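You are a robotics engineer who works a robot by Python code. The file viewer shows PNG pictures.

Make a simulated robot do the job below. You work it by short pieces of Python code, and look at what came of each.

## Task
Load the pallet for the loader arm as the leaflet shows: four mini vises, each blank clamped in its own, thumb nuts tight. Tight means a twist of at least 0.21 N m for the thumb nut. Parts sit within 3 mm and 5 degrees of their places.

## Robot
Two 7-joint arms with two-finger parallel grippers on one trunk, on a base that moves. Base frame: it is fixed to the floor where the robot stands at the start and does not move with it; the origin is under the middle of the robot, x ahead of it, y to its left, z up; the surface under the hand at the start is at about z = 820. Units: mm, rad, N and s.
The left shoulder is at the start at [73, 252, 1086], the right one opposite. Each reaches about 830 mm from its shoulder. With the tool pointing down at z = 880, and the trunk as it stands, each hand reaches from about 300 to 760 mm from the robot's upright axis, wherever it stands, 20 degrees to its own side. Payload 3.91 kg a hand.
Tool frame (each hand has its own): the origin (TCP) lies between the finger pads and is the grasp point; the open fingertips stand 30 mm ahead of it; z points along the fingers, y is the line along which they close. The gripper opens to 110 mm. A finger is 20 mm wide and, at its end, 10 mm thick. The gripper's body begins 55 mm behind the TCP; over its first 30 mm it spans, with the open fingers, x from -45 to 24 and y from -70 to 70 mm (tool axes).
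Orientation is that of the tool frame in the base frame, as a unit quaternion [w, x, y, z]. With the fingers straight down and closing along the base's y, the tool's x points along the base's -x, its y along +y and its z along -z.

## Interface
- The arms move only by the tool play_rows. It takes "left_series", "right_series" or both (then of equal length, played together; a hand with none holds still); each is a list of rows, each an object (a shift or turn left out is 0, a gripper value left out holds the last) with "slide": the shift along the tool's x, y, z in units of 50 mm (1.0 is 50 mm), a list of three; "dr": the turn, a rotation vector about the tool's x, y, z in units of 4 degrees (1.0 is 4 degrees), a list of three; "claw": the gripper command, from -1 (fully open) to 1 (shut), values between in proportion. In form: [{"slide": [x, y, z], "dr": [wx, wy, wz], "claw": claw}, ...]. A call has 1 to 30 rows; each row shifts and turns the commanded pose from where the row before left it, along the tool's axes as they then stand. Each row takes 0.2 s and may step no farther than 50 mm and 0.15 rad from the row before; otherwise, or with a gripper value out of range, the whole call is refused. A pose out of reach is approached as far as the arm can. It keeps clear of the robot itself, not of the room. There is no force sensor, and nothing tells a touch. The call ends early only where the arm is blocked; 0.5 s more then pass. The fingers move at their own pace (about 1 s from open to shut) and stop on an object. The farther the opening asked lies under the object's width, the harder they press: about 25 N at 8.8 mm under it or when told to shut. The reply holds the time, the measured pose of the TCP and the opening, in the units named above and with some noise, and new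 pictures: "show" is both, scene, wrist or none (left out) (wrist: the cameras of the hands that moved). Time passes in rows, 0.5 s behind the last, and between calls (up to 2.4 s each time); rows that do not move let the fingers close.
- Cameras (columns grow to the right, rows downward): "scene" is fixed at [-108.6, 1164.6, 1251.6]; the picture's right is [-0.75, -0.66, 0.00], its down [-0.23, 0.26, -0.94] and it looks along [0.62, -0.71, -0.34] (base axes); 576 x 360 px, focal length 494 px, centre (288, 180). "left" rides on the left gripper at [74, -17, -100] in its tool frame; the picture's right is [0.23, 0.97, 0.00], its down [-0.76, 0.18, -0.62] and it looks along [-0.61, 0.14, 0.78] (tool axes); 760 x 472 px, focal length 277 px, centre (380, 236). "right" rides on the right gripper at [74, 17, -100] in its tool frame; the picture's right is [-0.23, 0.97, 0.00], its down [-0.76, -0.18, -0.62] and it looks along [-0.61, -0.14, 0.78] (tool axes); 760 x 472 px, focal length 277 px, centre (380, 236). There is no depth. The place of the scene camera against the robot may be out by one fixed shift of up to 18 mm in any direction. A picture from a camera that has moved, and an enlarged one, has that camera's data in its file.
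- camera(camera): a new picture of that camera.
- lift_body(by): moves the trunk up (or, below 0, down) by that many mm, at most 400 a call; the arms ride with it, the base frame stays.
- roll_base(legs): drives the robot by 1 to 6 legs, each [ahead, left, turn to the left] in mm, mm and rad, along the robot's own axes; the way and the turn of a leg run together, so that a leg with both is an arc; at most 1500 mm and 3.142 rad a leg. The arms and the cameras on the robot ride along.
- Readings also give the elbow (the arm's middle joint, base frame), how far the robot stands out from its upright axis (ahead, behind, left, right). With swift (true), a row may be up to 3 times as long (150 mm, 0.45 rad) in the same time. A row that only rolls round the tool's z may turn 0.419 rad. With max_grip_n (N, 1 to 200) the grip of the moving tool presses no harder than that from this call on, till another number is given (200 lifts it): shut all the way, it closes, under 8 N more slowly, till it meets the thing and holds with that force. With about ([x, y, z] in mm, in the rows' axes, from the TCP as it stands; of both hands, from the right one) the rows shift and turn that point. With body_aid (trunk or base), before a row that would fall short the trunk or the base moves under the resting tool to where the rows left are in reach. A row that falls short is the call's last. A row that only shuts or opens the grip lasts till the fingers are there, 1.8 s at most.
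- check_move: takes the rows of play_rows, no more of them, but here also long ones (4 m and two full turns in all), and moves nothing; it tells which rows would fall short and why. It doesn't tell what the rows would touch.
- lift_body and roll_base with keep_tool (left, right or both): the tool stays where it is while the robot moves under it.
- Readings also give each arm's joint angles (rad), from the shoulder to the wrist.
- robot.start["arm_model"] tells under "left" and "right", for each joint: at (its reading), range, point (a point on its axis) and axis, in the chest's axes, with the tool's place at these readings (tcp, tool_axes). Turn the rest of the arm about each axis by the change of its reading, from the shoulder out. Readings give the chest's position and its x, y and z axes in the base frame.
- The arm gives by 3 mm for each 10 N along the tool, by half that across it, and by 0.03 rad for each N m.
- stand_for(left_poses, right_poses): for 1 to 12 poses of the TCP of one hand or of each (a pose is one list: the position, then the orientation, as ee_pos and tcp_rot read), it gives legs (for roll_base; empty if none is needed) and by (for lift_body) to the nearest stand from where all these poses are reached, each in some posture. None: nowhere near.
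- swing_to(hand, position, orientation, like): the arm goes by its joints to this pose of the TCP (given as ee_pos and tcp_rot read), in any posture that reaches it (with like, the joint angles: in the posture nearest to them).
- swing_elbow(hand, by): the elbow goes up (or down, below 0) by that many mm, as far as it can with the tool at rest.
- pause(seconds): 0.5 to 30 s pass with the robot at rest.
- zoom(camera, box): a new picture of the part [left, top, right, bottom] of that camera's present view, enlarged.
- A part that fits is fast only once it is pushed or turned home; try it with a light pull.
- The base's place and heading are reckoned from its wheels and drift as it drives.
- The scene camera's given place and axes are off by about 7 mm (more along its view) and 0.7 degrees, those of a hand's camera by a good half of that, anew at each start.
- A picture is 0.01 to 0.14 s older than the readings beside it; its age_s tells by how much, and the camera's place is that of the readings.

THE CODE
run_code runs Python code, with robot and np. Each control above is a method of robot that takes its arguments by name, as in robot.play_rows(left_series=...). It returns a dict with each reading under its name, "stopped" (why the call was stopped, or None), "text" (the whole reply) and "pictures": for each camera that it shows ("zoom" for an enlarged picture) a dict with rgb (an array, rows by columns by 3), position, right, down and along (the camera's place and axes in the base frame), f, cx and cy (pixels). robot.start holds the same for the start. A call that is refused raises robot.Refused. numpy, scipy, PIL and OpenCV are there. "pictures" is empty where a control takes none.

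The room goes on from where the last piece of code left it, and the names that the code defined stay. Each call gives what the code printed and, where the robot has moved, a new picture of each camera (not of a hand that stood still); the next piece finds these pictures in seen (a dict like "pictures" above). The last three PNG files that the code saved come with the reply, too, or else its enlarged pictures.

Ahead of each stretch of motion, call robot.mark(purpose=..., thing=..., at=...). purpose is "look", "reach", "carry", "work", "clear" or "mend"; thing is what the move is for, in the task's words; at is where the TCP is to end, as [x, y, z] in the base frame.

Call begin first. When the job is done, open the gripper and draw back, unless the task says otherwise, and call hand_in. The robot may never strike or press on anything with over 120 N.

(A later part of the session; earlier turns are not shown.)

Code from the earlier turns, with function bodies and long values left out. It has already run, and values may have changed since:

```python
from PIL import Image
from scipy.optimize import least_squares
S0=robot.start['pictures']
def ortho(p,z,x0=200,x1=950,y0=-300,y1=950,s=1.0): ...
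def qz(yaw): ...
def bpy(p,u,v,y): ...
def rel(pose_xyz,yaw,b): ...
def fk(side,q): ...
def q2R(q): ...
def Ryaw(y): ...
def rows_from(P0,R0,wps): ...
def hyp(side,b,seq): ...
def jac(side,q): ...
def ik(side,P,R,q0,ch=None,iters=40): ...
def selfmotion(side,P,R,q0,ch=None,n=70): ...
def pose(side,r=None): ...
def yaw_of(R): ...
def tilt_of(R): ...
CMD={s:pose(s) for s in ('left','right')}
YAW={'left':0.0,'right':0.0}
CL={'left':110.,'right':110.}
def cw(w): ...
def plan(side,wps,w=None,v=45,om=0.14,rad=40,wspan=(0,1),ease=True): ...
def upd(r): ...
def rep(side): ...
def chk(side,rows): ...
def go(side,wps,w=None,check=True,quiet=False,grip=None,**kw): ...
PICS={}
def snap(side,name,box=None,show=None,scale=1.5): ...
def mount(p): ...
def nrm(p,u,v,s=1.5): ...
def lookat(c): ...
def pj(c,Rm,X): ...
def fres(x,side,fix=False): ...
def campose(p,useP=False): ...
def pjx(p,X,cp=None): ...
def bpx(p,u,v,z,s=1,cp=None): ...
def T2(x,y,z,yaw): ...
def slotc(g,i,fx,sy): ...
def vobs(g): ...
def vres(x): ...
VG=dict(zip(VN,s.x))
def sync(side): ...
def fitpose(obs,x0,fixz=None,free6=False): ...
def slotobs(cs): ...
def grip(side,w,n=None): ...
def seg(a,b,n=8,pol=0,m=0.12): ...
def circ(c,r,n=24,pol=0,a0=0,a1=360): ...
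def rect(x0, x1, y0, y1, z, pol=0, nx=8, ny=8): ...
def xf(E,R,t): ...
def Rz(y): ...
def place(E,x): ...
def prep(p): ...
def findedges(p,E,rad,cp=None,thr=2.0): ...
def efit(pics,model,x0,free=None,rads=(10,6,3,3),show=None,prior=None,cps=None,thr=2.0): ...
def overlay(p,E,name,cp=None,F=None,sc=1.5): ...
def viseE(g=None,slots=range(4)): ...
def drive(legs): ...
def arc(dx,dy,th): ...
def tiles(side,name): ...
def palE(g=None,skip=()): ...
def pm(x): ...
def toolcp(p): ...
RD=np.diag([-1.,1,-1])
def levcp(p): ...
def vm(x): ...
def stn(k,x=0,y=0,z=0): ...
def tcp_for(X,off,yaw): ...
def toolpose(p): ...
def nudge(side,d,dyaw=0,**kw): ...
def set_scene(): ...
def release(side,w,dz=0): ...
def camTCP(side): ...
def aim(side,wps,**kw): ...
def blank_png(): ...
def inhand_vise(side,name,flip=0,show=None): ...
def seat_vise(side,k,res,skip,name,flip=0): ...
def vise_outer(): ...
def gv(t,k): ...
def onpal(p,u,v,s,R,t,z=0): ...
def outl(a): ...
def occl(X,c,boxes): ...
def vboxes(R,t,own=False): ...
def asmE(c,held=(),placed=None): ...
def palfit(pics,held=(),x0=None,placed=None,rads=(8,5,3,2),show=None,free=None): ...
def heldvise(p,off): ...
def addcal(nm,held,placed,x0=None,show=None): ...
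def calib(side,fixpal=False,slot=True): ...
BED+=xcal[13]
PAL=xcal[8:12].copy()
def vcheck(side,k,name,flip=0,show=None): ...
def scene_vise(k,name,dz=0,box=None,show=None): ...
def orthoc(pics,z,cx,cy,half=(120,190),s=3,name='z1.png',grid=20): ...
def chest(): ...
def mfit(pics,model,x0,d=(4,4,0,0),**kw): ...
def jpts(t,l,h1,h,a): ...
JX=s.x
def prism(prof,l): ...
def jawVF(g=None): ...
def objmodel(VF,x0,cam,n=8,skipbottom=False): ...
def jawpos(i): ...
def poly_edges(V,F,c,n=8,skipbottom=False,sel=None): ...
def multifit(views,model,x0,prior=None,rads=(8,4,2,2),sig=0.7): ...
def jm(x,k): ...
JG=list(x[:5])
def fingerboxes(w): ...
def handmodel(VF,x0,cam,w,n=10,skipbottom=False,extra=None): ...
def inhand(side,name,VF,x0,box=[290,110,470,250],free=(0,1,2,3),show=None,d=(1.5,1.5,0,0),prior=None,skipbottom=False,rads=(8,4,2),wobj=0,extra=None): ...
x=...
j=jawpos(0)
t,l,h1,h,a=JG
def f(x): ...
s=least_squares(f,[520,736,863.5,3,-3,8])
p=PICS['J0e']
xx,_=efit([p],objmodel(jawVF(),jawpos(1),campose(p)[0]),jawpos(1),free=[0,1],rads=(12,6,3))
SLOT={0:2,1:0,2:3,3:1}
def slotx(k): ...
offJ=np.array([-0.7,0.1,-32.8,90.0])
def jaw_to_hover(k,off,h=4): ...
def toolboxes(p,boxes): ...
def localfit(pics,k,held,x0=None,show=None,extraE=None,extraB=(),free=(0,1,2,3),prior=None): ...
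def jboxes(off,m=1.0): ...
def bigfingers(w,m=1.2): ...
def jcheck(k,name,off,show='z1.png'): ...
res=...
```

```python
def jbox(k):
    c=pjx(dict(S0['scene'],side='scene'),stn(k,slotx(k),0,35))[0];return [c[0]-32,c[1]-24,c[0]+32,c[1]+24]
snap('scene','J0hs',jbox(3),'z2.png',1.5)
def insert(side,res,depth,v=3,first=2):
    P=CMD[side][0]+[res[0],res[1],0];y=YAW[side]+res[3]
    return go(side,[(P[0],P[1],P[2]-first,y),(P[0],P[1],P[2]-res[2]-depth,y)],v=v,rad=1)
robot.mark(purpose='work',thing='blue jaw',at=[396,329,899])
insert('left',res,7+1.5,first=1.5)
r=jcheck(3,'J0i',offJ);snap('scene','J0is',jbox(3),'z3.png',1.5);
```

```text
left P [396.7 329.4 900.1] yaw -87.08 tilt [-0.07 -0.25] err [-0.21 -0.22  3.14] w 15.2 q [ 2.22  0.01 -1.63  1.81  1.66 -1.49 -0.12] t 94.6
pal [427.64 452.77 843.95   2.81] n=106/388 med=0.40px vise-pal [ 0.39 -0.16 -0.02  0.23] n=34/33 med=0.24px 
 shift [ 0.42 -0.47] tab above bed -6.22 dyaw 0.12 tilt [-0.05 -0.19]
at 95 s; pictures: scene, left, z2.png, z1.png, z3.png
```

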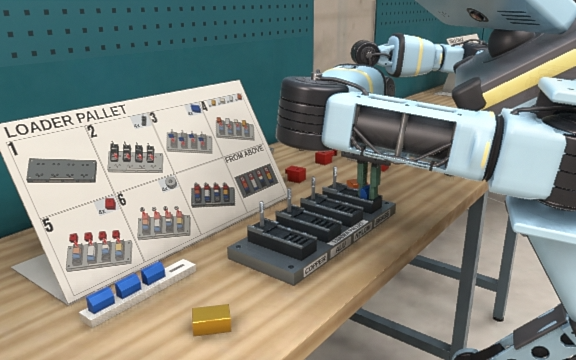

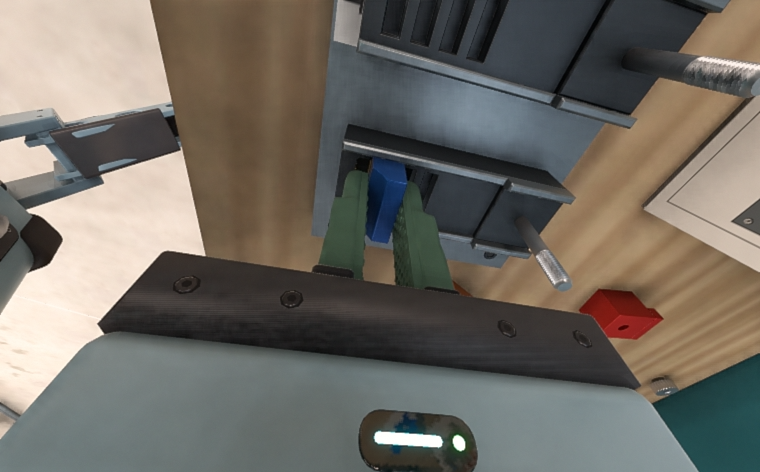

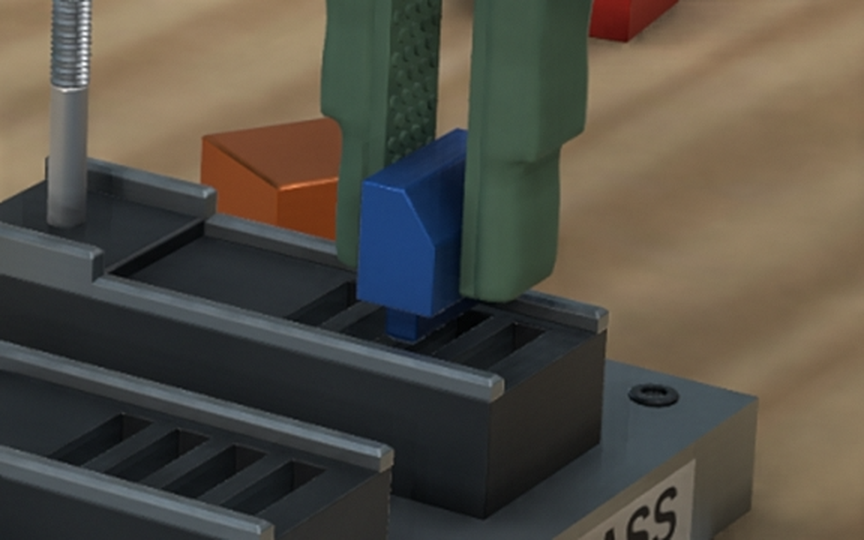

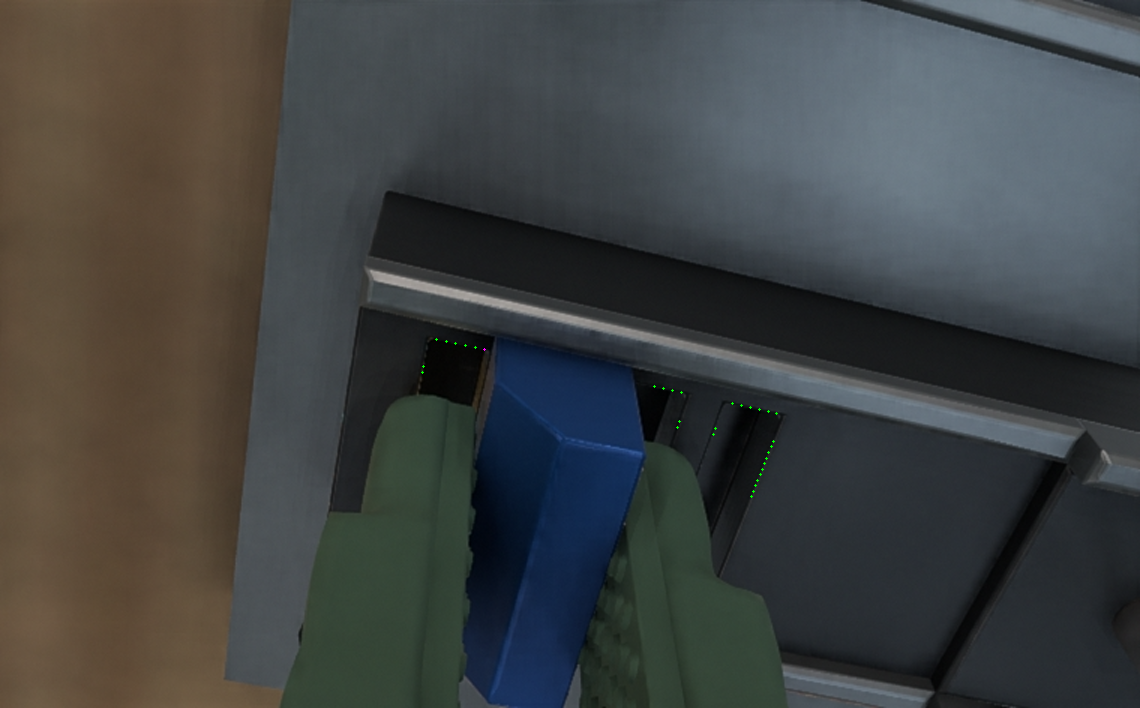

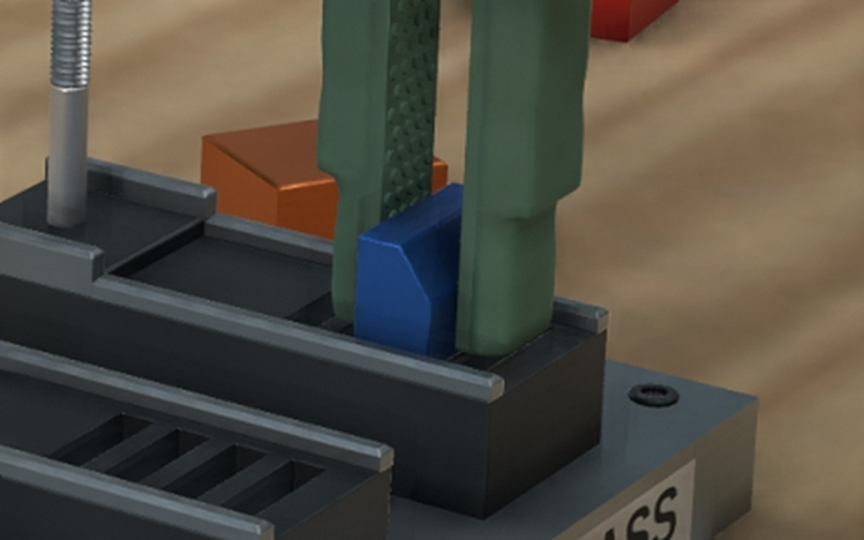

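```python
def scene_jaw(k,name,dz=0,show=None,fingers=True):
    p=snap('scene',name,jbox(k));x0=np.r_[stn(k,slotx(k),0,BED+dz),PAL[3]]
    t,l,h1,h,a=JG
    E=np.vstack([seg([t/2,l/2,5],[t/2,l/2,h],10),seg([t/2,l/2,h],[t/2-a,l/2,h],6),seg([t/2-a,l/2,h],[-t/2,l/2,h1],8),seg([-t/2,l/2,h1],[-t/2,l/2,5],6),seg([t/2,l/2,h],[t/2,-5,h],10),seg([t/2-a,l/2,h],[t/2-a,0,h],6)])
    x,info=efit([p],lambda x:place(place(E,[x[0]+slotx(k),(1.5-k)*82,BED+x[1],0]),PAL),[0,dz],rads=(12,6,3,2),show=show);print('scene jaw dx,dz',x,info);return x
scene_jaw(3,'J0j')
nudge('left',[0.2,-0.2,-4],v=3);scene_jaw(3,'J0k',show='z1.png')
nudge('left',[0,0,8.5],v=3);scene_jaw(3,'J0l',1)
```

```text
scene jaw dx,dz [0.13 1.23] n=46/46 med=0.43px
left P [396.7 329.4 900.1] yaw -87.08 tilt [ 0.09 -0.24] err [-0.41 -0.02  7.14] w 15.2 q [ 2.22  0.01 -1.63  1.81  1.66 -1.49 -0.12] t 95.5
scene jaw dx,dz [0.15 1.2 ] n=46/46 med=0.43px
left P [397.2 328.7 900.8] yaw -87.25 tilt [ 0.   -0.16] err [ 0.09 -0.72 -0.66] w 15.2 q [ 2.22  0.01 -1.62  1.81  1.67 -1.49 -0.12] t 96.8
scene jaw dx,dz [0.95 2.5 ] n=46/46 med=0.44px
at 97 s; pictures: scene, z1.png
```

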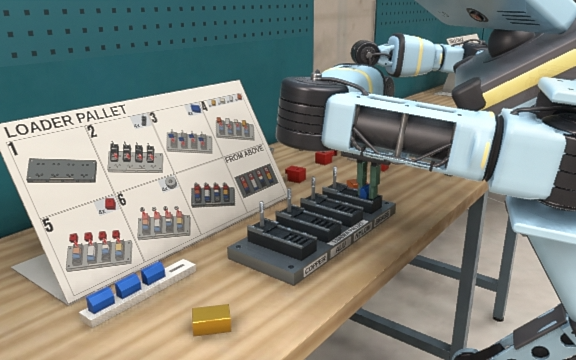

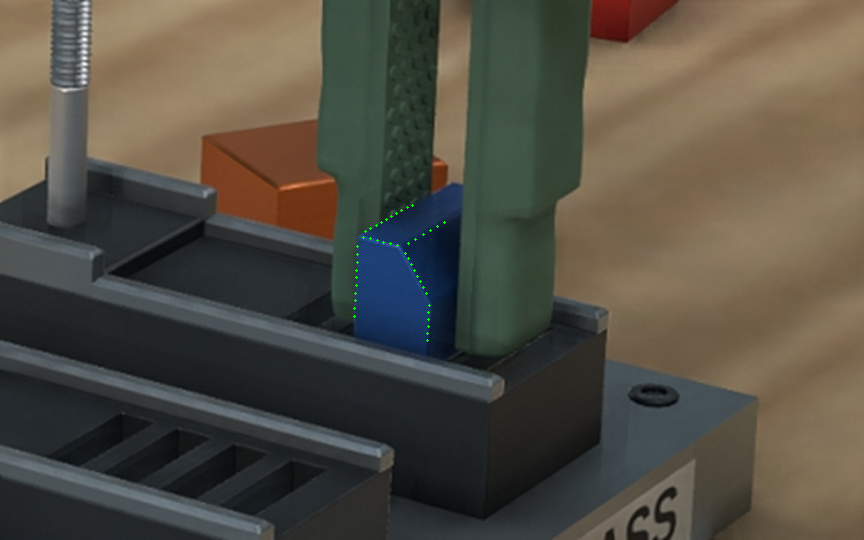

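```python
p=PICS['A4'];xv,_=efit([p],lambda x:place(viseE(),x),[458,-55.8,859.2,-116.5],rads=(14,6,3));print(xv)
xc_=VG['s0']+VG['sw']/2
for d in (5,6,7,8,9): print(d,pjx(p,T2(*xv)([[xc_,-15.2,-d],[xc_,15.2,-d]])).ravel()*1.5)
im=PICS['A4']['rgb'][180:330,220:440].astype(float);Image.fromarray(np.clip(im*2.6,0,255).astype(np.uint8)).resize((990,675),Image.LANCZOS).save('z1.png')
im=PICS['J0k']['rgb'][130:290,200:420].astype(float);Image.fromarray(np.clip(im*2.2,0,255).astype(np.uint8)).resize((990,720),Image.LANCZOS).save('z2.png')
```

```text
[ 457.56  -56.42  858.99 -116.55]
5 [395.79 411.35 622.26 356.42]
6 [396.95 408.86 621.89 354.22]
7 [398.1  406.4  621.53 352.04]
8 [399.23 403.98 621.17 349.9 ]
9 [400.34 401.58 620.82 347.78]
at 97 s; pictures: z1.png, z2.png
```

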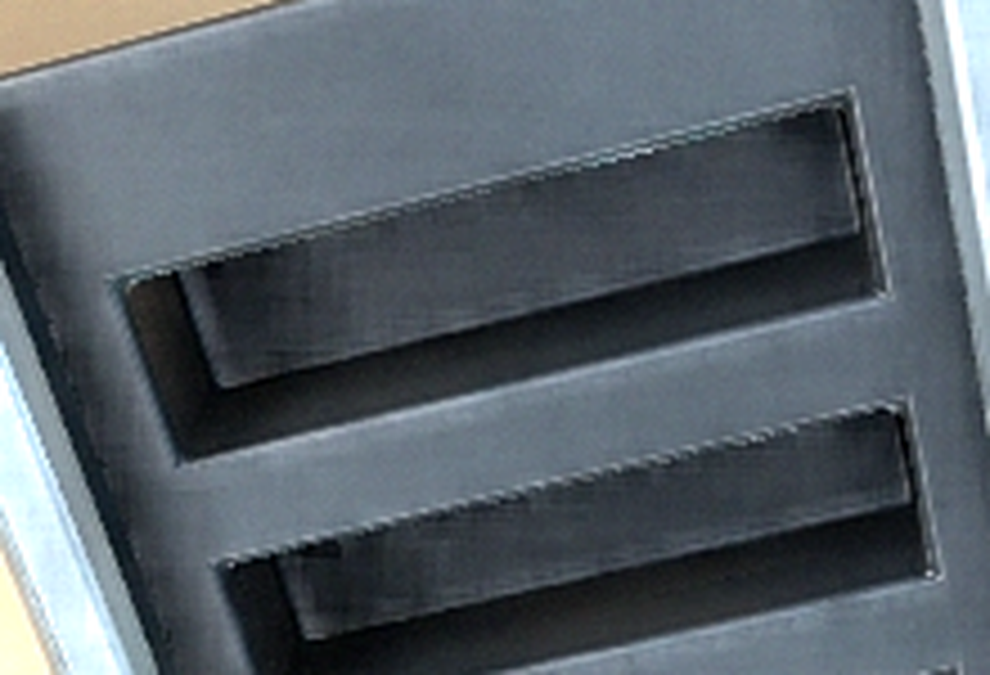

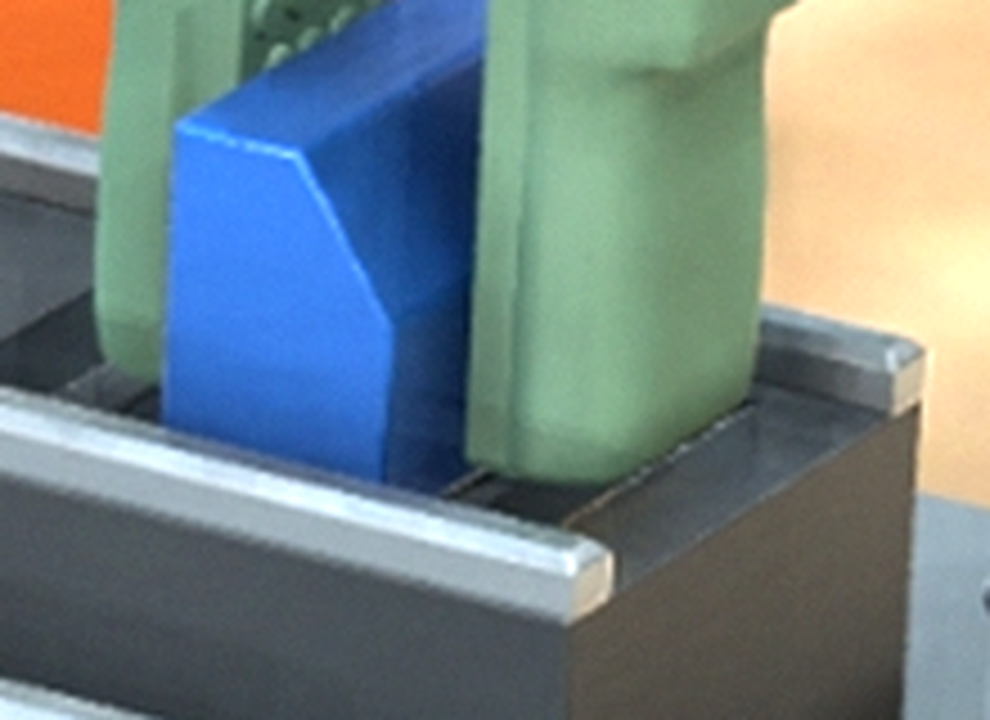

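```python
nudge('left',[-0.3,0,-14],v=4);scene_jaw(3,'J0m',1,show='z1.png')
x=inhand('left','J0n',jawVF(),[-0.5,0,-33,90],wobj=15.5)
```

```text
left P [395.5 328.3 898.3] yaw -87.00 tilt [ 0.09 -0.24] err [-1.31 -1.12 10.84] w 15.9 q [ 2.21  0.01 -1.63  1.81  1.66 -1.49 -0.12] t 98.1
scene jaw dx,dz [0.81 1.11] n=46/46 med=0.45px
in hand [ -0.34   0.73 -31.72  90.79] n=72/75 med=0.73px score 40
at 98 s; pictures: scene, z1.png
```

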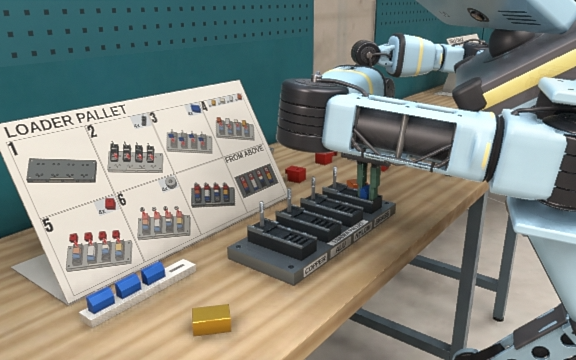

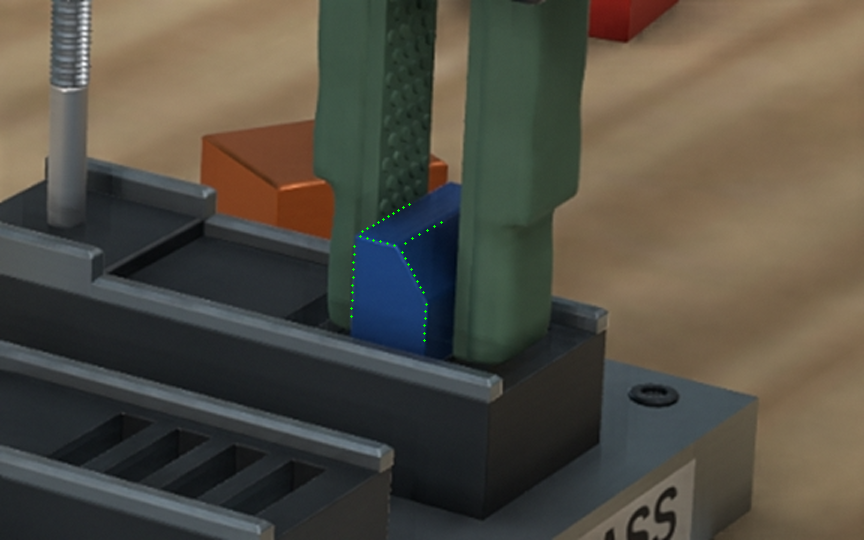

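```python
def letgo(side,w,dz,thing,n=2):
    robot.mark(purpose='clear',thing=thing,at=[float(v) for v in pose(side)[0]])
    rows=rows_from(*CMD[side],[(CMD[side][0]+[0,0,dz],CMD[side][1])])+[{'claw':cw(w)}]
    r=robot.play_rows(**{side+'_series':rows});upd(r);CL[side]=w;CMD[side]=(CMD[side][0]+[0,0,dz],CMD[side][1]);rep(side)
def to_jaw(i):
    j=jawpos(i);P=camTCP('left')[0]
    robot.mark(purpose='reach',thing='blue jaw',at=[float(j[0]),float(j[1]),865.8])
    w=[(P[0],P[1],940,YAW['left'])]
    if P[1]<560: w.append((P[0]+5,625,940,YAW['left']))
    w+=[(j[0]-4,j[1]-6,935,j[3]-90),(j[0],j[1],905,j[3]-90)]
    aim('left',w,w=32,rad=[18,60,20] if len(w)==4 else [18,20])
    p=snap('left','J%da'%i,[290,80,470,240])
    xj,info=mfit([p],objmodel(jawVF(),j,campose(p)[0]),j,d=(2,2,0,0),free=[0,1,2,3],rads=(8,4,2),show='z1.png',prior=lambda x:np.array([(x[2]-833.4)/0.1]));print(xj,info,camTCP('left')[0]);return xj
letgo('left',28,10,'blue jaw')
xj=to_jaw(1)
scene_jaw(3,'J0o',1,show='z2.png')
```

```text
left P [396.9 328.9 899. ] yaw -87.00 tilt [ 0.   -0.16] err [ 0.09 -0.52  1.54] w 28.3 q [ 2.21  0.   -1.63  1.81  1.66 -1.49 -0.12] t 98.8
left P [516.5 785.  904.2] yaw -87.25 tilt [ 0.25 -0.24] err [-0.55 -0.24  0.78] w 31.5 q [ 2.15  0.59 -1.61  1.09  1.61 -1.56 -1.42] t 102.4
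[516.72 783.05 833.43   2.96] n=96/96 med=0.55px score 52 [515.38 782.47 904.29]
numpy/_core/fromnumeric.py:3860: RuntimeWarning: Mean of empty slice.
  return _methods._mean(a, axis=axis, dtype=dtype,
numpy/_core/_methods.py:144: RuntimeWarning: invalid value encountered in scalar divide
  ret = ret.dtype.type(ret / rcount)
scene jaw dx,dz [0. 1.] n=0/46 med=nanpx
at 102 s; pictures: scene, left, z1.png, z2.png
```

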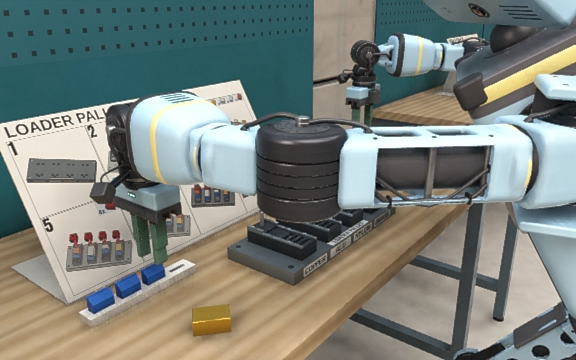

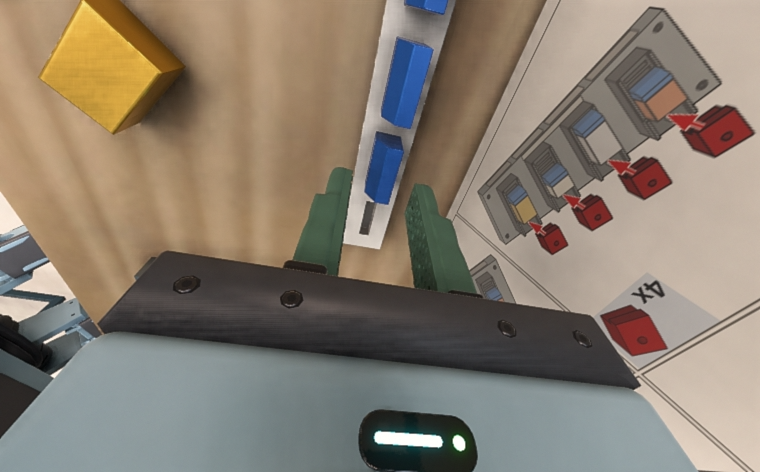

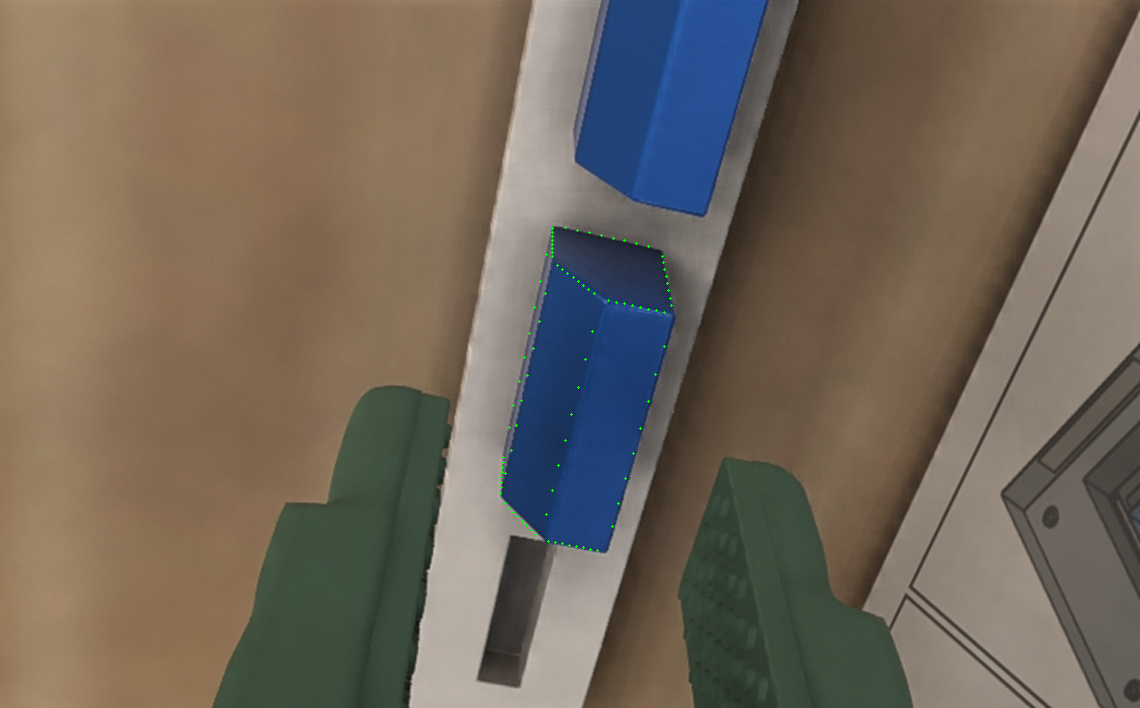

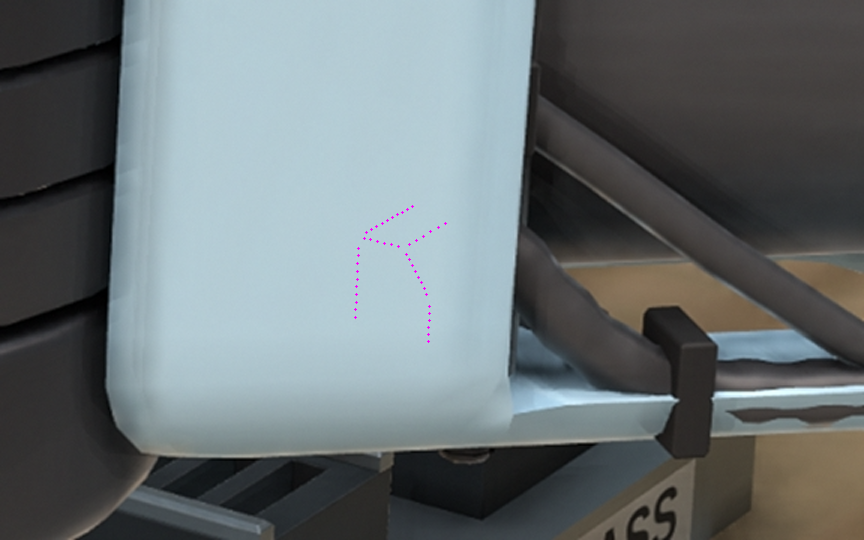

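```python
def take_jaw(i,xj,k):
    aim('left',[(xj[0],xj[1],865.8,xj[3]-90)],v=15)
    x=inhand('left','J%dc'%i,jawVF(),[0,0,-33,90],show='z1.png')
    if not(abs(x[0])<3 and abs(x[1])<4 and x[2]<-30.5): print('off');return
    grip('left',0)
    x=inhand('left','J%dd'%i,jawVF(),[x[0],0,x[2],90],wobj=15.5)
    off=np.array([x[0]+0.2,x[1],x[2]-0.3,90+np.clip(x[3]-90,-0.3,0.3)])
    if not jaw_to_hover(k,off): return
    x2=inhand('left','J%de'%i,jawVF(),x,wobj=15.5,d=(0,0,0,0))
    off[:2]=[(x[0]+x2[0])/2+0.2,(x[1]+x2[1])/2]
    res=jcheck(k,'J%dh'%i,off);return off,res
offJ,res=take_jaw(1,xj,2)
```

```text
left P [518.5 786.5 865.1] yaw -87.25 tilt [ 0.25 -0.24] err [0.1  0.68 0.17] w 31.5 q [ 2.08  0.58 -1.63  1.06  1.58 -1.49 -1.44] t 103.6
in hand [  0.69  -0.69 -31.94  90.4 ] n=90/100 med=0.49px score 58
left P [517.9 786.3 864.9] yaw -86.84 tilt [ 0.   -0.16] err [-0.5   0.48 -0.03] w 15.5 q [ 2.08  0.58 -1.63  1.06  1.58 -1.49 -1.43] t 104.1
in hand [  0.56   0.26 -31.68  90.13] n=65/73 med=0.31px score 48
left P [416.5 414.7 908.5] yaw -87.25 tilt [ 0.24 -0.08] err [ 0.07  0.47 -1.45] w 15.4 q [ 2.21  0.23 -1.62  1.86  1.65 -1.51 -0.29] t 107.1
in hand [  0.1    0.35 -30.76  91.41] n=65/67 med=0.42px score 43
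pal [427.79 453.22 844.11   2.7 ] n=146/377 med=0.29px vise-pal [-0.13 -0.52  0.03 -0.  ] n=131/131 med=0.43px 
 shift [-0.59 -1.74] tab above bed 5.01 dyaw -0.04 tilt [ 0.09 -0.02]
at 107 s; pictures: scene, left, z1.png
```

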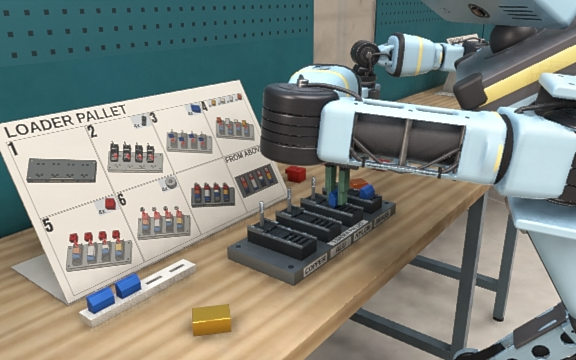

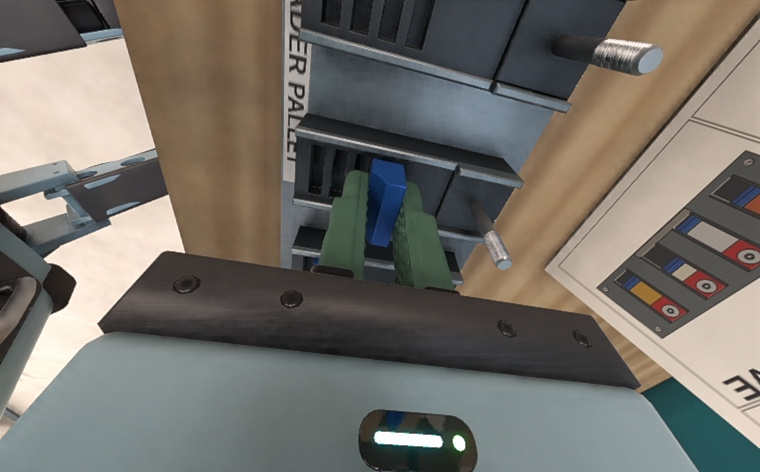

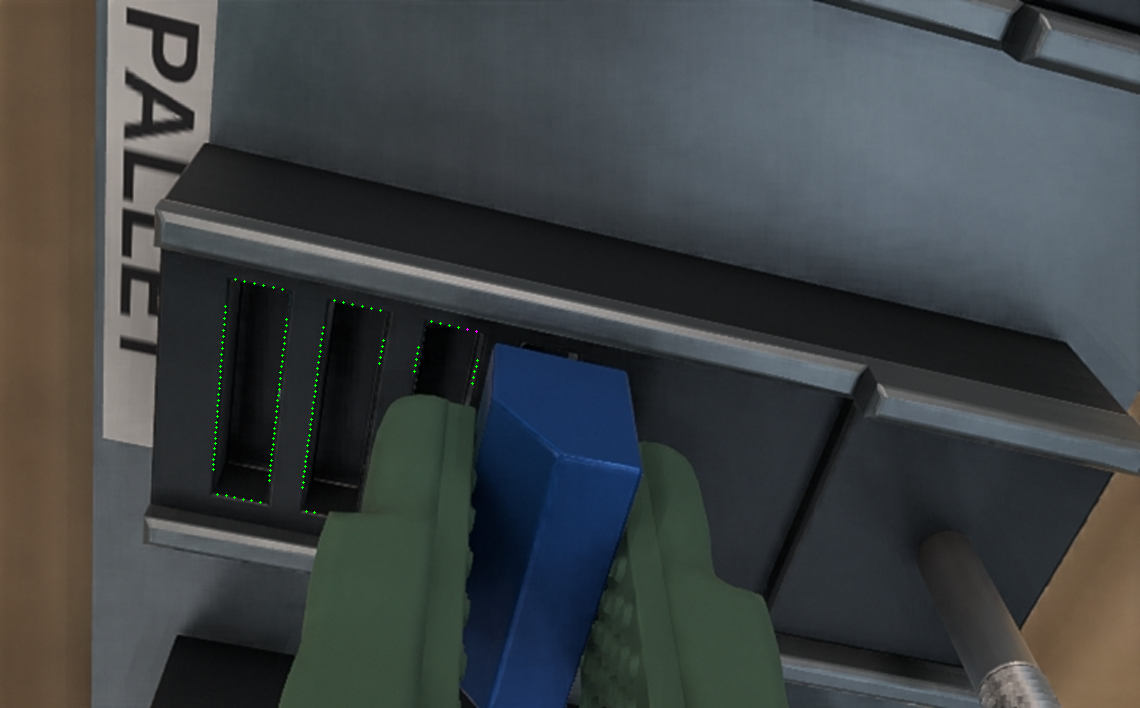

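```python
res[1]+=0.15
robot.mark(purpose='work',thing='blue jaw',at=[416,413,898])
insert('left',res,7+2.5,first=2,v=2.6)
r=jcheck(2,'J1i',offJ);scene_jaw(2,'J1j',1,show='z2.png');
```

```text
left P [416.  412.8 898.1] yaw -87.25 tilt [ 0.24 -0.08] err [0.15 0.16 2.65] w 15.4 q [ 2.19  0.22 -1.64  1.86  1.63 -1.5  -0.29] t 108.8
pal [427.91 453.66 843.7    2.76] n=121/354 med=0.23px vise-pal [-0.11 -0.46 -0.01 -0.01] n=118/116 med=0.34px 
 shift [-0.2  -0.43] tab above bed -6.00 dyaw -0.05 tilt [ 0.18 -0.03]
scene jaw dx,dz [-0.34  1.32] n=46/46 med=0.36px
at 109 s; pictures: scene, left, z1.png, z2.png
```

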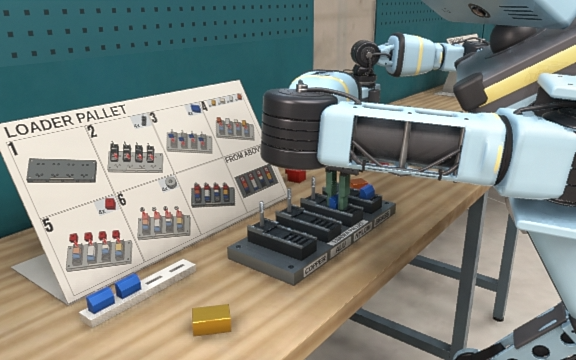

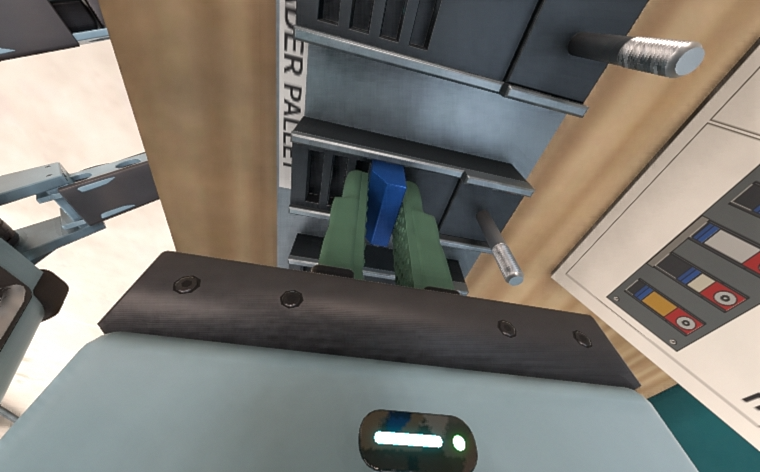

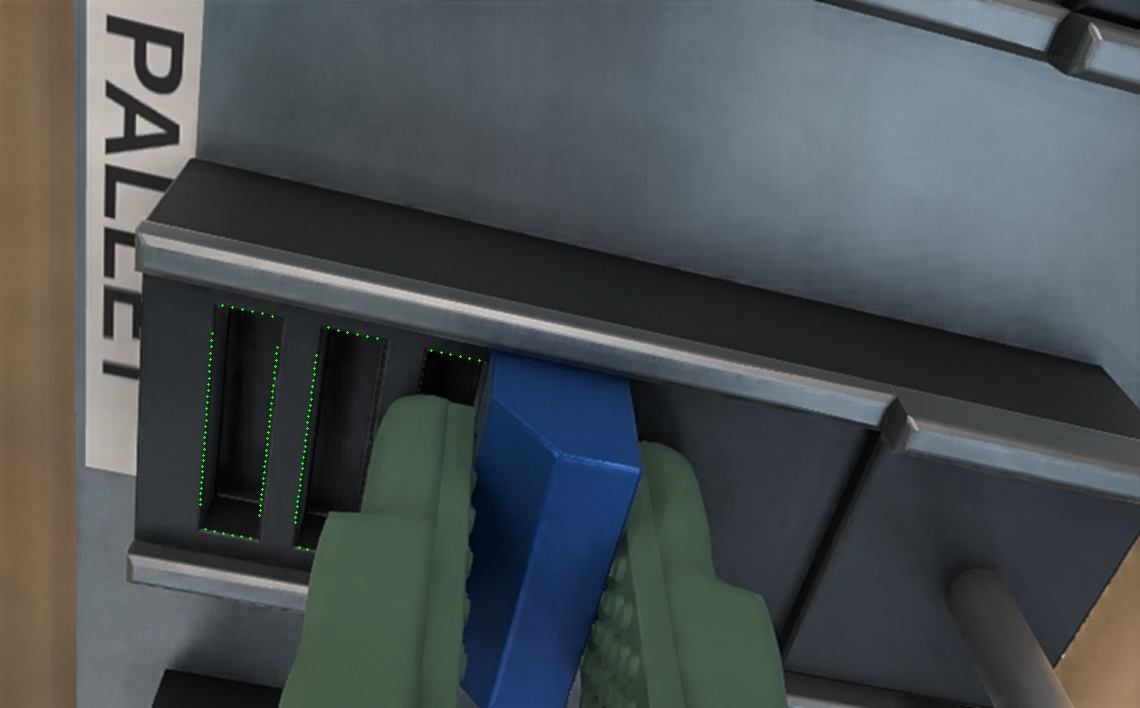

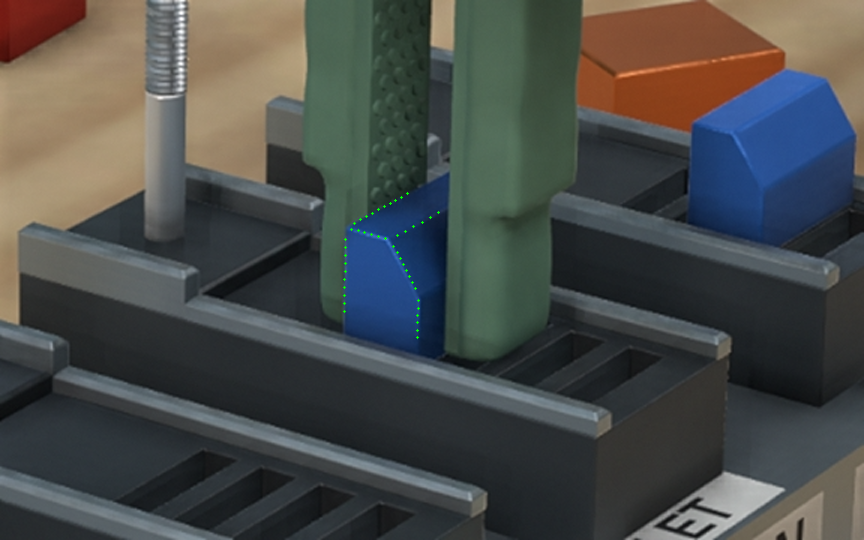

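```python
letgo('left',28,3,'blue jaw')
xj=to_jaw(2)
def take_jaw(i,xj,k):
    aim('left',[(xj[0],xj[1],865.8,xj[3]-90)],v=15)
    x=inhand('left','J%dc'%i,jawVF(),[0,0,-33,90],show='z1.png')
    if not(abs(x[0])<3 and abs(x[1])<4 and x[2]<-30.5): print('off');return None,None
    grip('left',0)
    x=inhand('left','J%dd'%i,jawVF(),[x[0],0,x[2],90],wobj=15.5)
    off=np.array([x[0]+0.2,x[1],x[2]-0.3,90+np.clip(x[3]-90,-0.3,0.3)])
    if not jaw_to_hover(k,off): return off,None
    x2=inhand('left','J%de'%i,jawVF(),x,wobj=15.5,d=(0,0,0,0),free=(0,1))
    res=jcheck(k,'J%dh'%i,off);return off,res
if np.linalg.norm(xj[:2]-jawpos(2)[:2])<4: offJ,res=take_jaw(2,xj,1)
```

```text
left P [414.8 413.4 898. ] yaw -87.41 tilt [ 0.   -0.16] err [-1.05  0.76 -0.45] w 28.5 q [ 2.19  0.22 -1.64  1.86  1.63 -1.5  -0.28] t 109.5
left P [516.3 831.9 905.1] yaw -87.57 tilt [ 0.08 -0.08] err [-0.2  -1.9   0.28] w 32.3 q [ 2.14  0.58 -1.62  0.91  1.61 -1.56 -1.59] t 112.7
[515.39 832.34 833.41   2.69] n=81/80 med=0.45px score 49 [515.71 830.96 906.8 ]
left P [515.4 835.7 864. ] yaw -87.08 tilt [ 0.08 -0.08] err [-0.78  0.52  0.18] w 32.3 q [ 2.06  0.57 -1.61  0.88  1.58 -1.5  -1.6 ] t 114.0
in hand [  2.57  -0.39 -32.15  89.97] n=90/100 med=0.34px score 56
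left P [515.1 835.7 864.1] yaw -86.92 tilt [0.16 0.  ] err [-1.08  0.52  0.28] w 15.3 q [ 2.06  0.57 -1.61  0.89  1.58 -1.5  -1.6 ] t 114.6
in hand [  2.05   0.27 -31.07  90.05] n=62/72 med=0.43px score 44
left P [373.7 497.5 909.1] yaw -87.41 tilt [ 0.08 -0.08] err [-2.89  0.68  1.18] w 15.3 q [ 2.22  0.51 -1.63  2.08  1.65 -1.51 -0.36] t 117.5
in hand [  2.     0.2  -31.07  90.05] n=60/66 med=0.48px score 37
pal [429.04 452.04 842.7    2.78] n=150/298 med=0.31px vise-pal [ 0.16 -0.22  0.   -0.  ] n=78/76 med=0.16px 
 shift [ 1.81 -2.16] tab above bed 5.31 dyaw 0.18 tilt [ 0.   -0.08]
at 117 s; pictures: scene, left, z1.png
```

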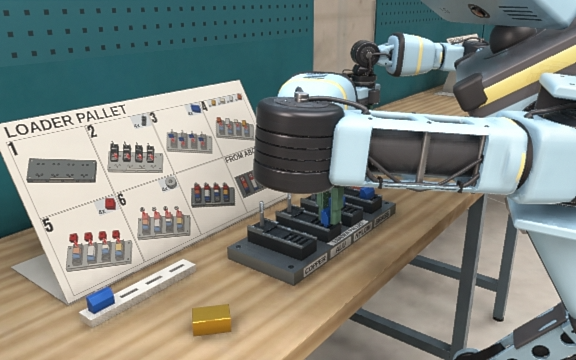

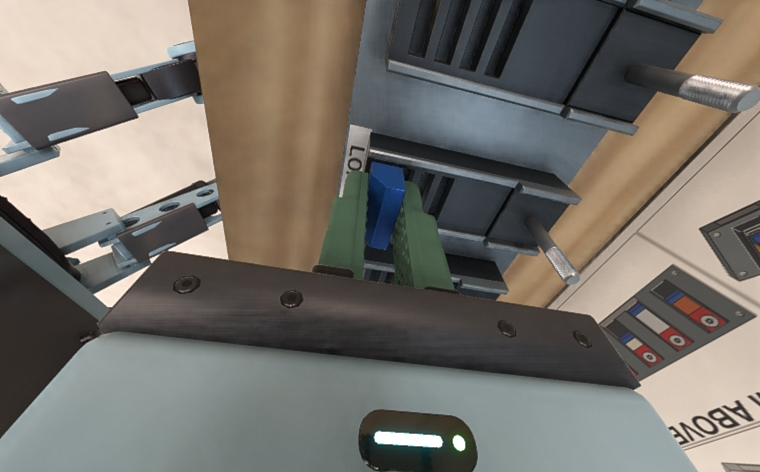

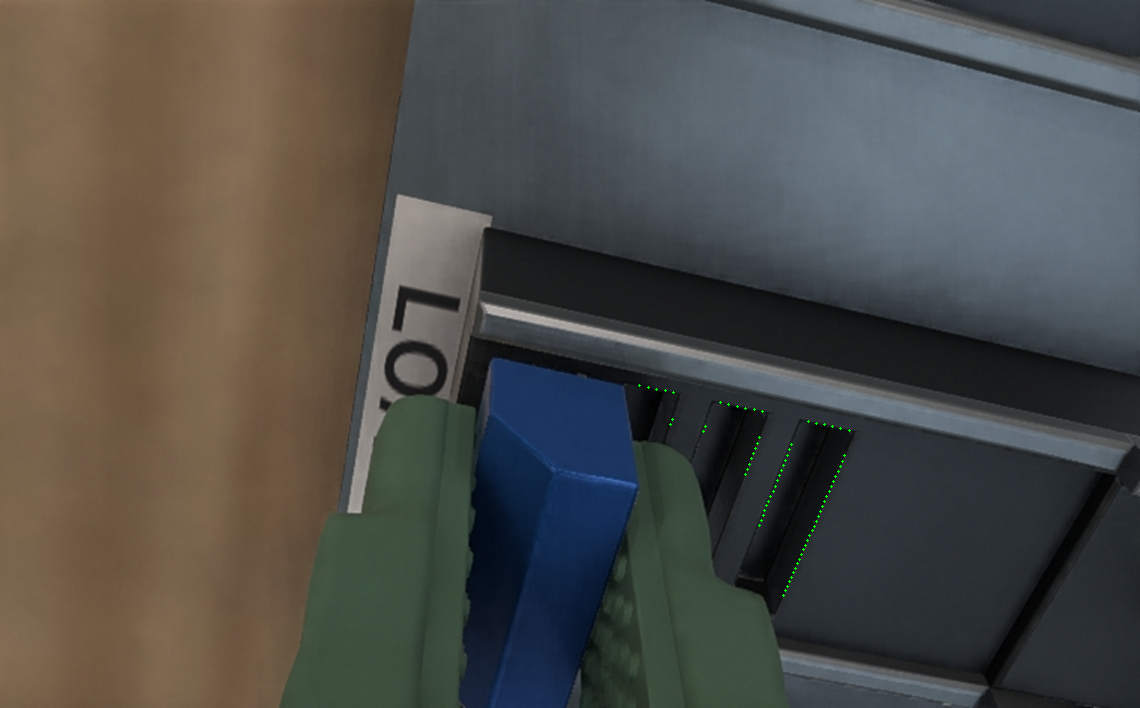

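```python
def seat_jaw(k,i,res):
    robot.mark(purpose='work',thing='blue jaw',at=[float(v) for v in stn(k,slotx(k),0,BED+32)])
    if np.hypot(*res[:2])>1.8:
        nudge('left',[res[0],res[1],-(res[2]-2.2)],res[3],v=3);res=jcheck(k,'J%dh2'%i,offJ)
    res[1]-=0.2
    insert('left',res,7+2.5,first=min(1.5,res[2]/3),v=2.6)
    r=jcheck(k,'J%di'%i,offJ);scene_jaw(k,'J%dj'%i,1,show='z2.png');return r
r=seat_jaw(1,2,res)
```

```text
left P [377.1 493.6 905.3] yaw -87.41 tilt [-0.16 -0.  ] err [-1.3  -1.06  0.5 ] w 15.3 q [ 2.21  0.5  -1.64  2.07  1.64 -1.51 -0.36] t 118.4
pal [428.47 453.02 844.     2.91] n=136/287 med=0.37px vise-pal [ 0.17 -0.17 -0.   -0.02] n=75/73 med=0.17px 
 shift [-1.01  0.11] tab above bed 1.29 dyaw 0.16 tilt [-0.16  0.04]
left P [376.7 494.2 897.2] yaw -86.92 tilt [0. 0.] err [-0.69 -0.37  3.19] w 15.2 q [ 2.19  0.5  -1.65  2.07  1.62 -1.5  -0.35] t 119.8
pal [427.62 452.81 843.74   2.79] n=122/288 med=0.34px vise-pal [ 0.14 -0.14  0.01 -0.  ] n=71/69 med=0.14px 
 shift [-0.48  0.41] tab above bed -6.28 dyaw -0.31 tilt [-0.    0.03]
scene jaw dx,dz [-0.07  1.6 ] n=46/46 med=0.31px
at 120 s; pictures: scene, left, z1.png, z2.png
```

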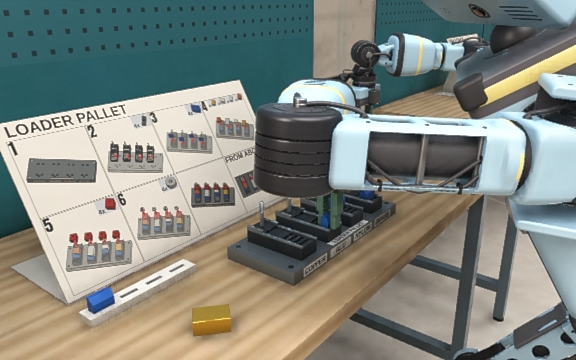

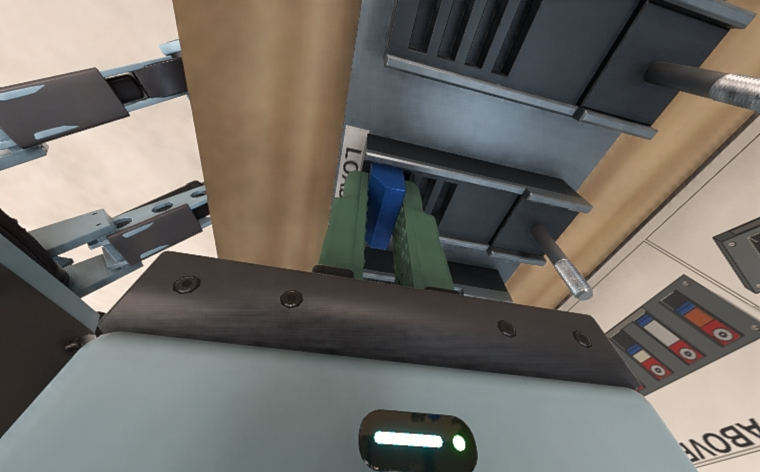

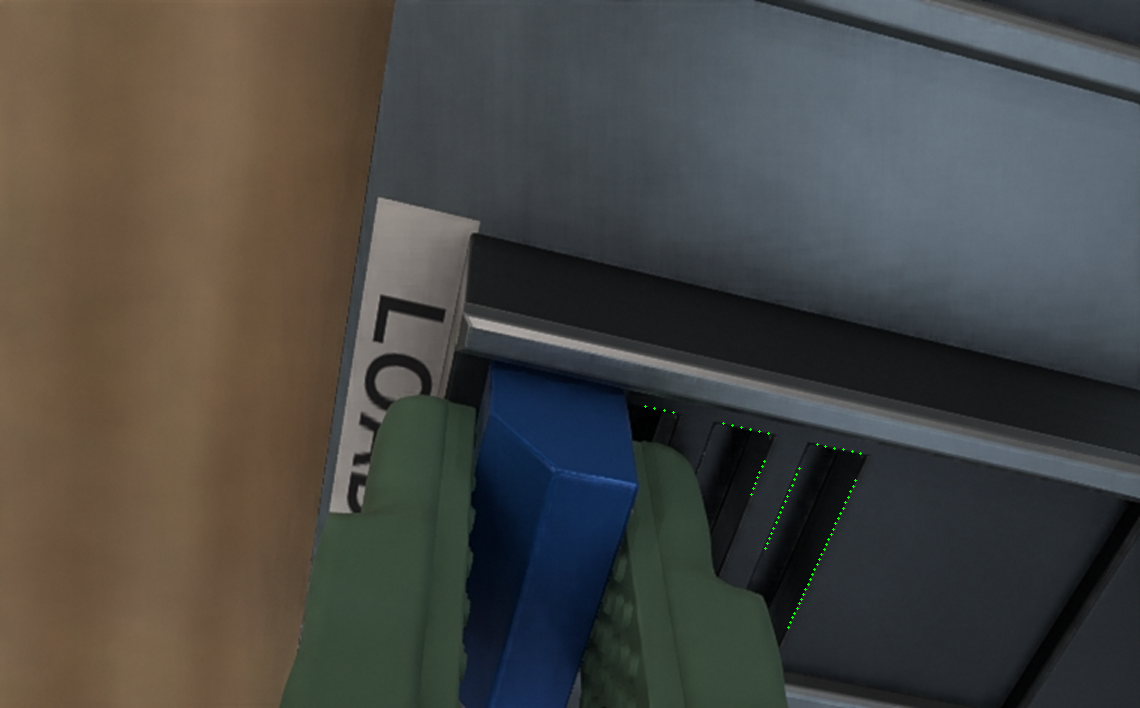

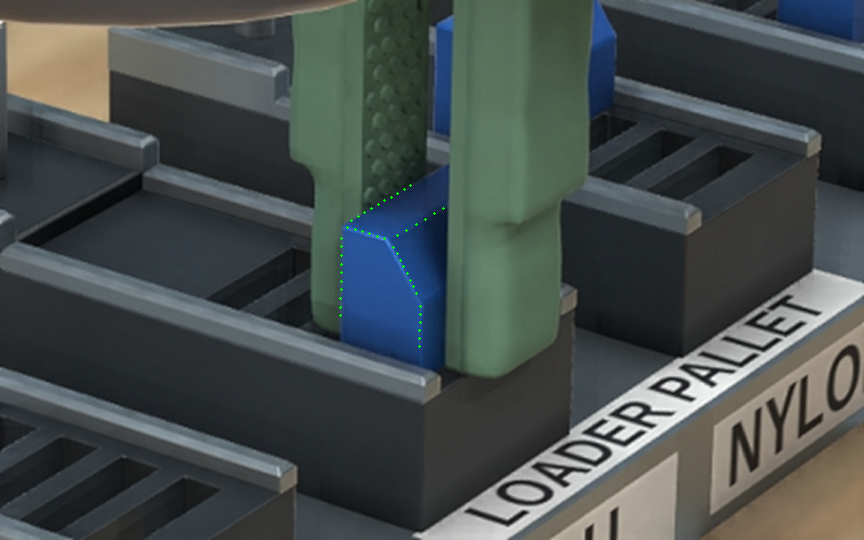

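```python
letgo('left',28,3,'blue jaw')
xj=to_jaw(3)
if np.linalg.norm(xj[:2]-jawpos(3)[:2])<4: offJ,res=take_jaw(3,xj,0)
```

```text
left P [376.8 494.1 897.1] yaw -86.92 tilt [0. 0.] err [-0.59 -0.47  0.09] w 28.2 q [ 2.19  0.5  -1.65  2.07  1.62 -1.5  -0.35] t 120.5
left P [513.9 882.  902.4] yaw -87.08 tilt [ 0.08 -0.08] err [-1.    0.26 -0.62] w 34.3 q [ 2.15  0.52 -1.62  0.65  1.62 -1.57 -1.79] t 123.9
[512.78 879.35 833.41   2.5 ] n=81/80 med=0.57px score 46 [513.1  880.53 904.52]
left P [514.  880.1 864.3] yaw -87.57 tilt [ 0.24 -0.08] err [-0.58 -0.46 -0.  ] w 32.4 q [ 2.08  0.52 -1.61  0.65  1.6  -1.51 -1.8 ] t 125.2
in hand [ -0.36  -0.36 -31.08  90.84] n=95/100 med=0.50px score 57
left P [513.8 880.1 864.3] yaw -87.57 tilt [ 0.24 -0.08] err [-0.78 -0.46 -0.  ] w 15.5 q [ 2.08  0.52 -1.61  0.65  1.6  -1.51 -1.8 ] t 125.7
in hand [ -0.37   0.29 -31.01  90.55] n=66/73 med=0.34px score 47
left P [397.2 576.  908.4] yaw -87.49 tilt [0.16 0.  ] err [ 0.08 -0.19 -1.2 ] w 15.4 q [ 2.19  0.67 -1.61  1.98  1.63 -1.55 -0.61] t 128.3
in hand [ -0.4    0.27 -31.01  90.55] n=63/67 med=0.37px score 39
pal [428.27 453.33 844.27   2.73] n=113/222 med=0.40px vise-pal [-0.18 -0.41 -0.01  0.22] n=80/83 med=0.33px 
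 shift [-1.76 -0.6 ] tab above bed 5.06 dyaw 0.28 tilt [-0.01 -0.05]
at 128 s; pictures: scene, left, z1.png
```

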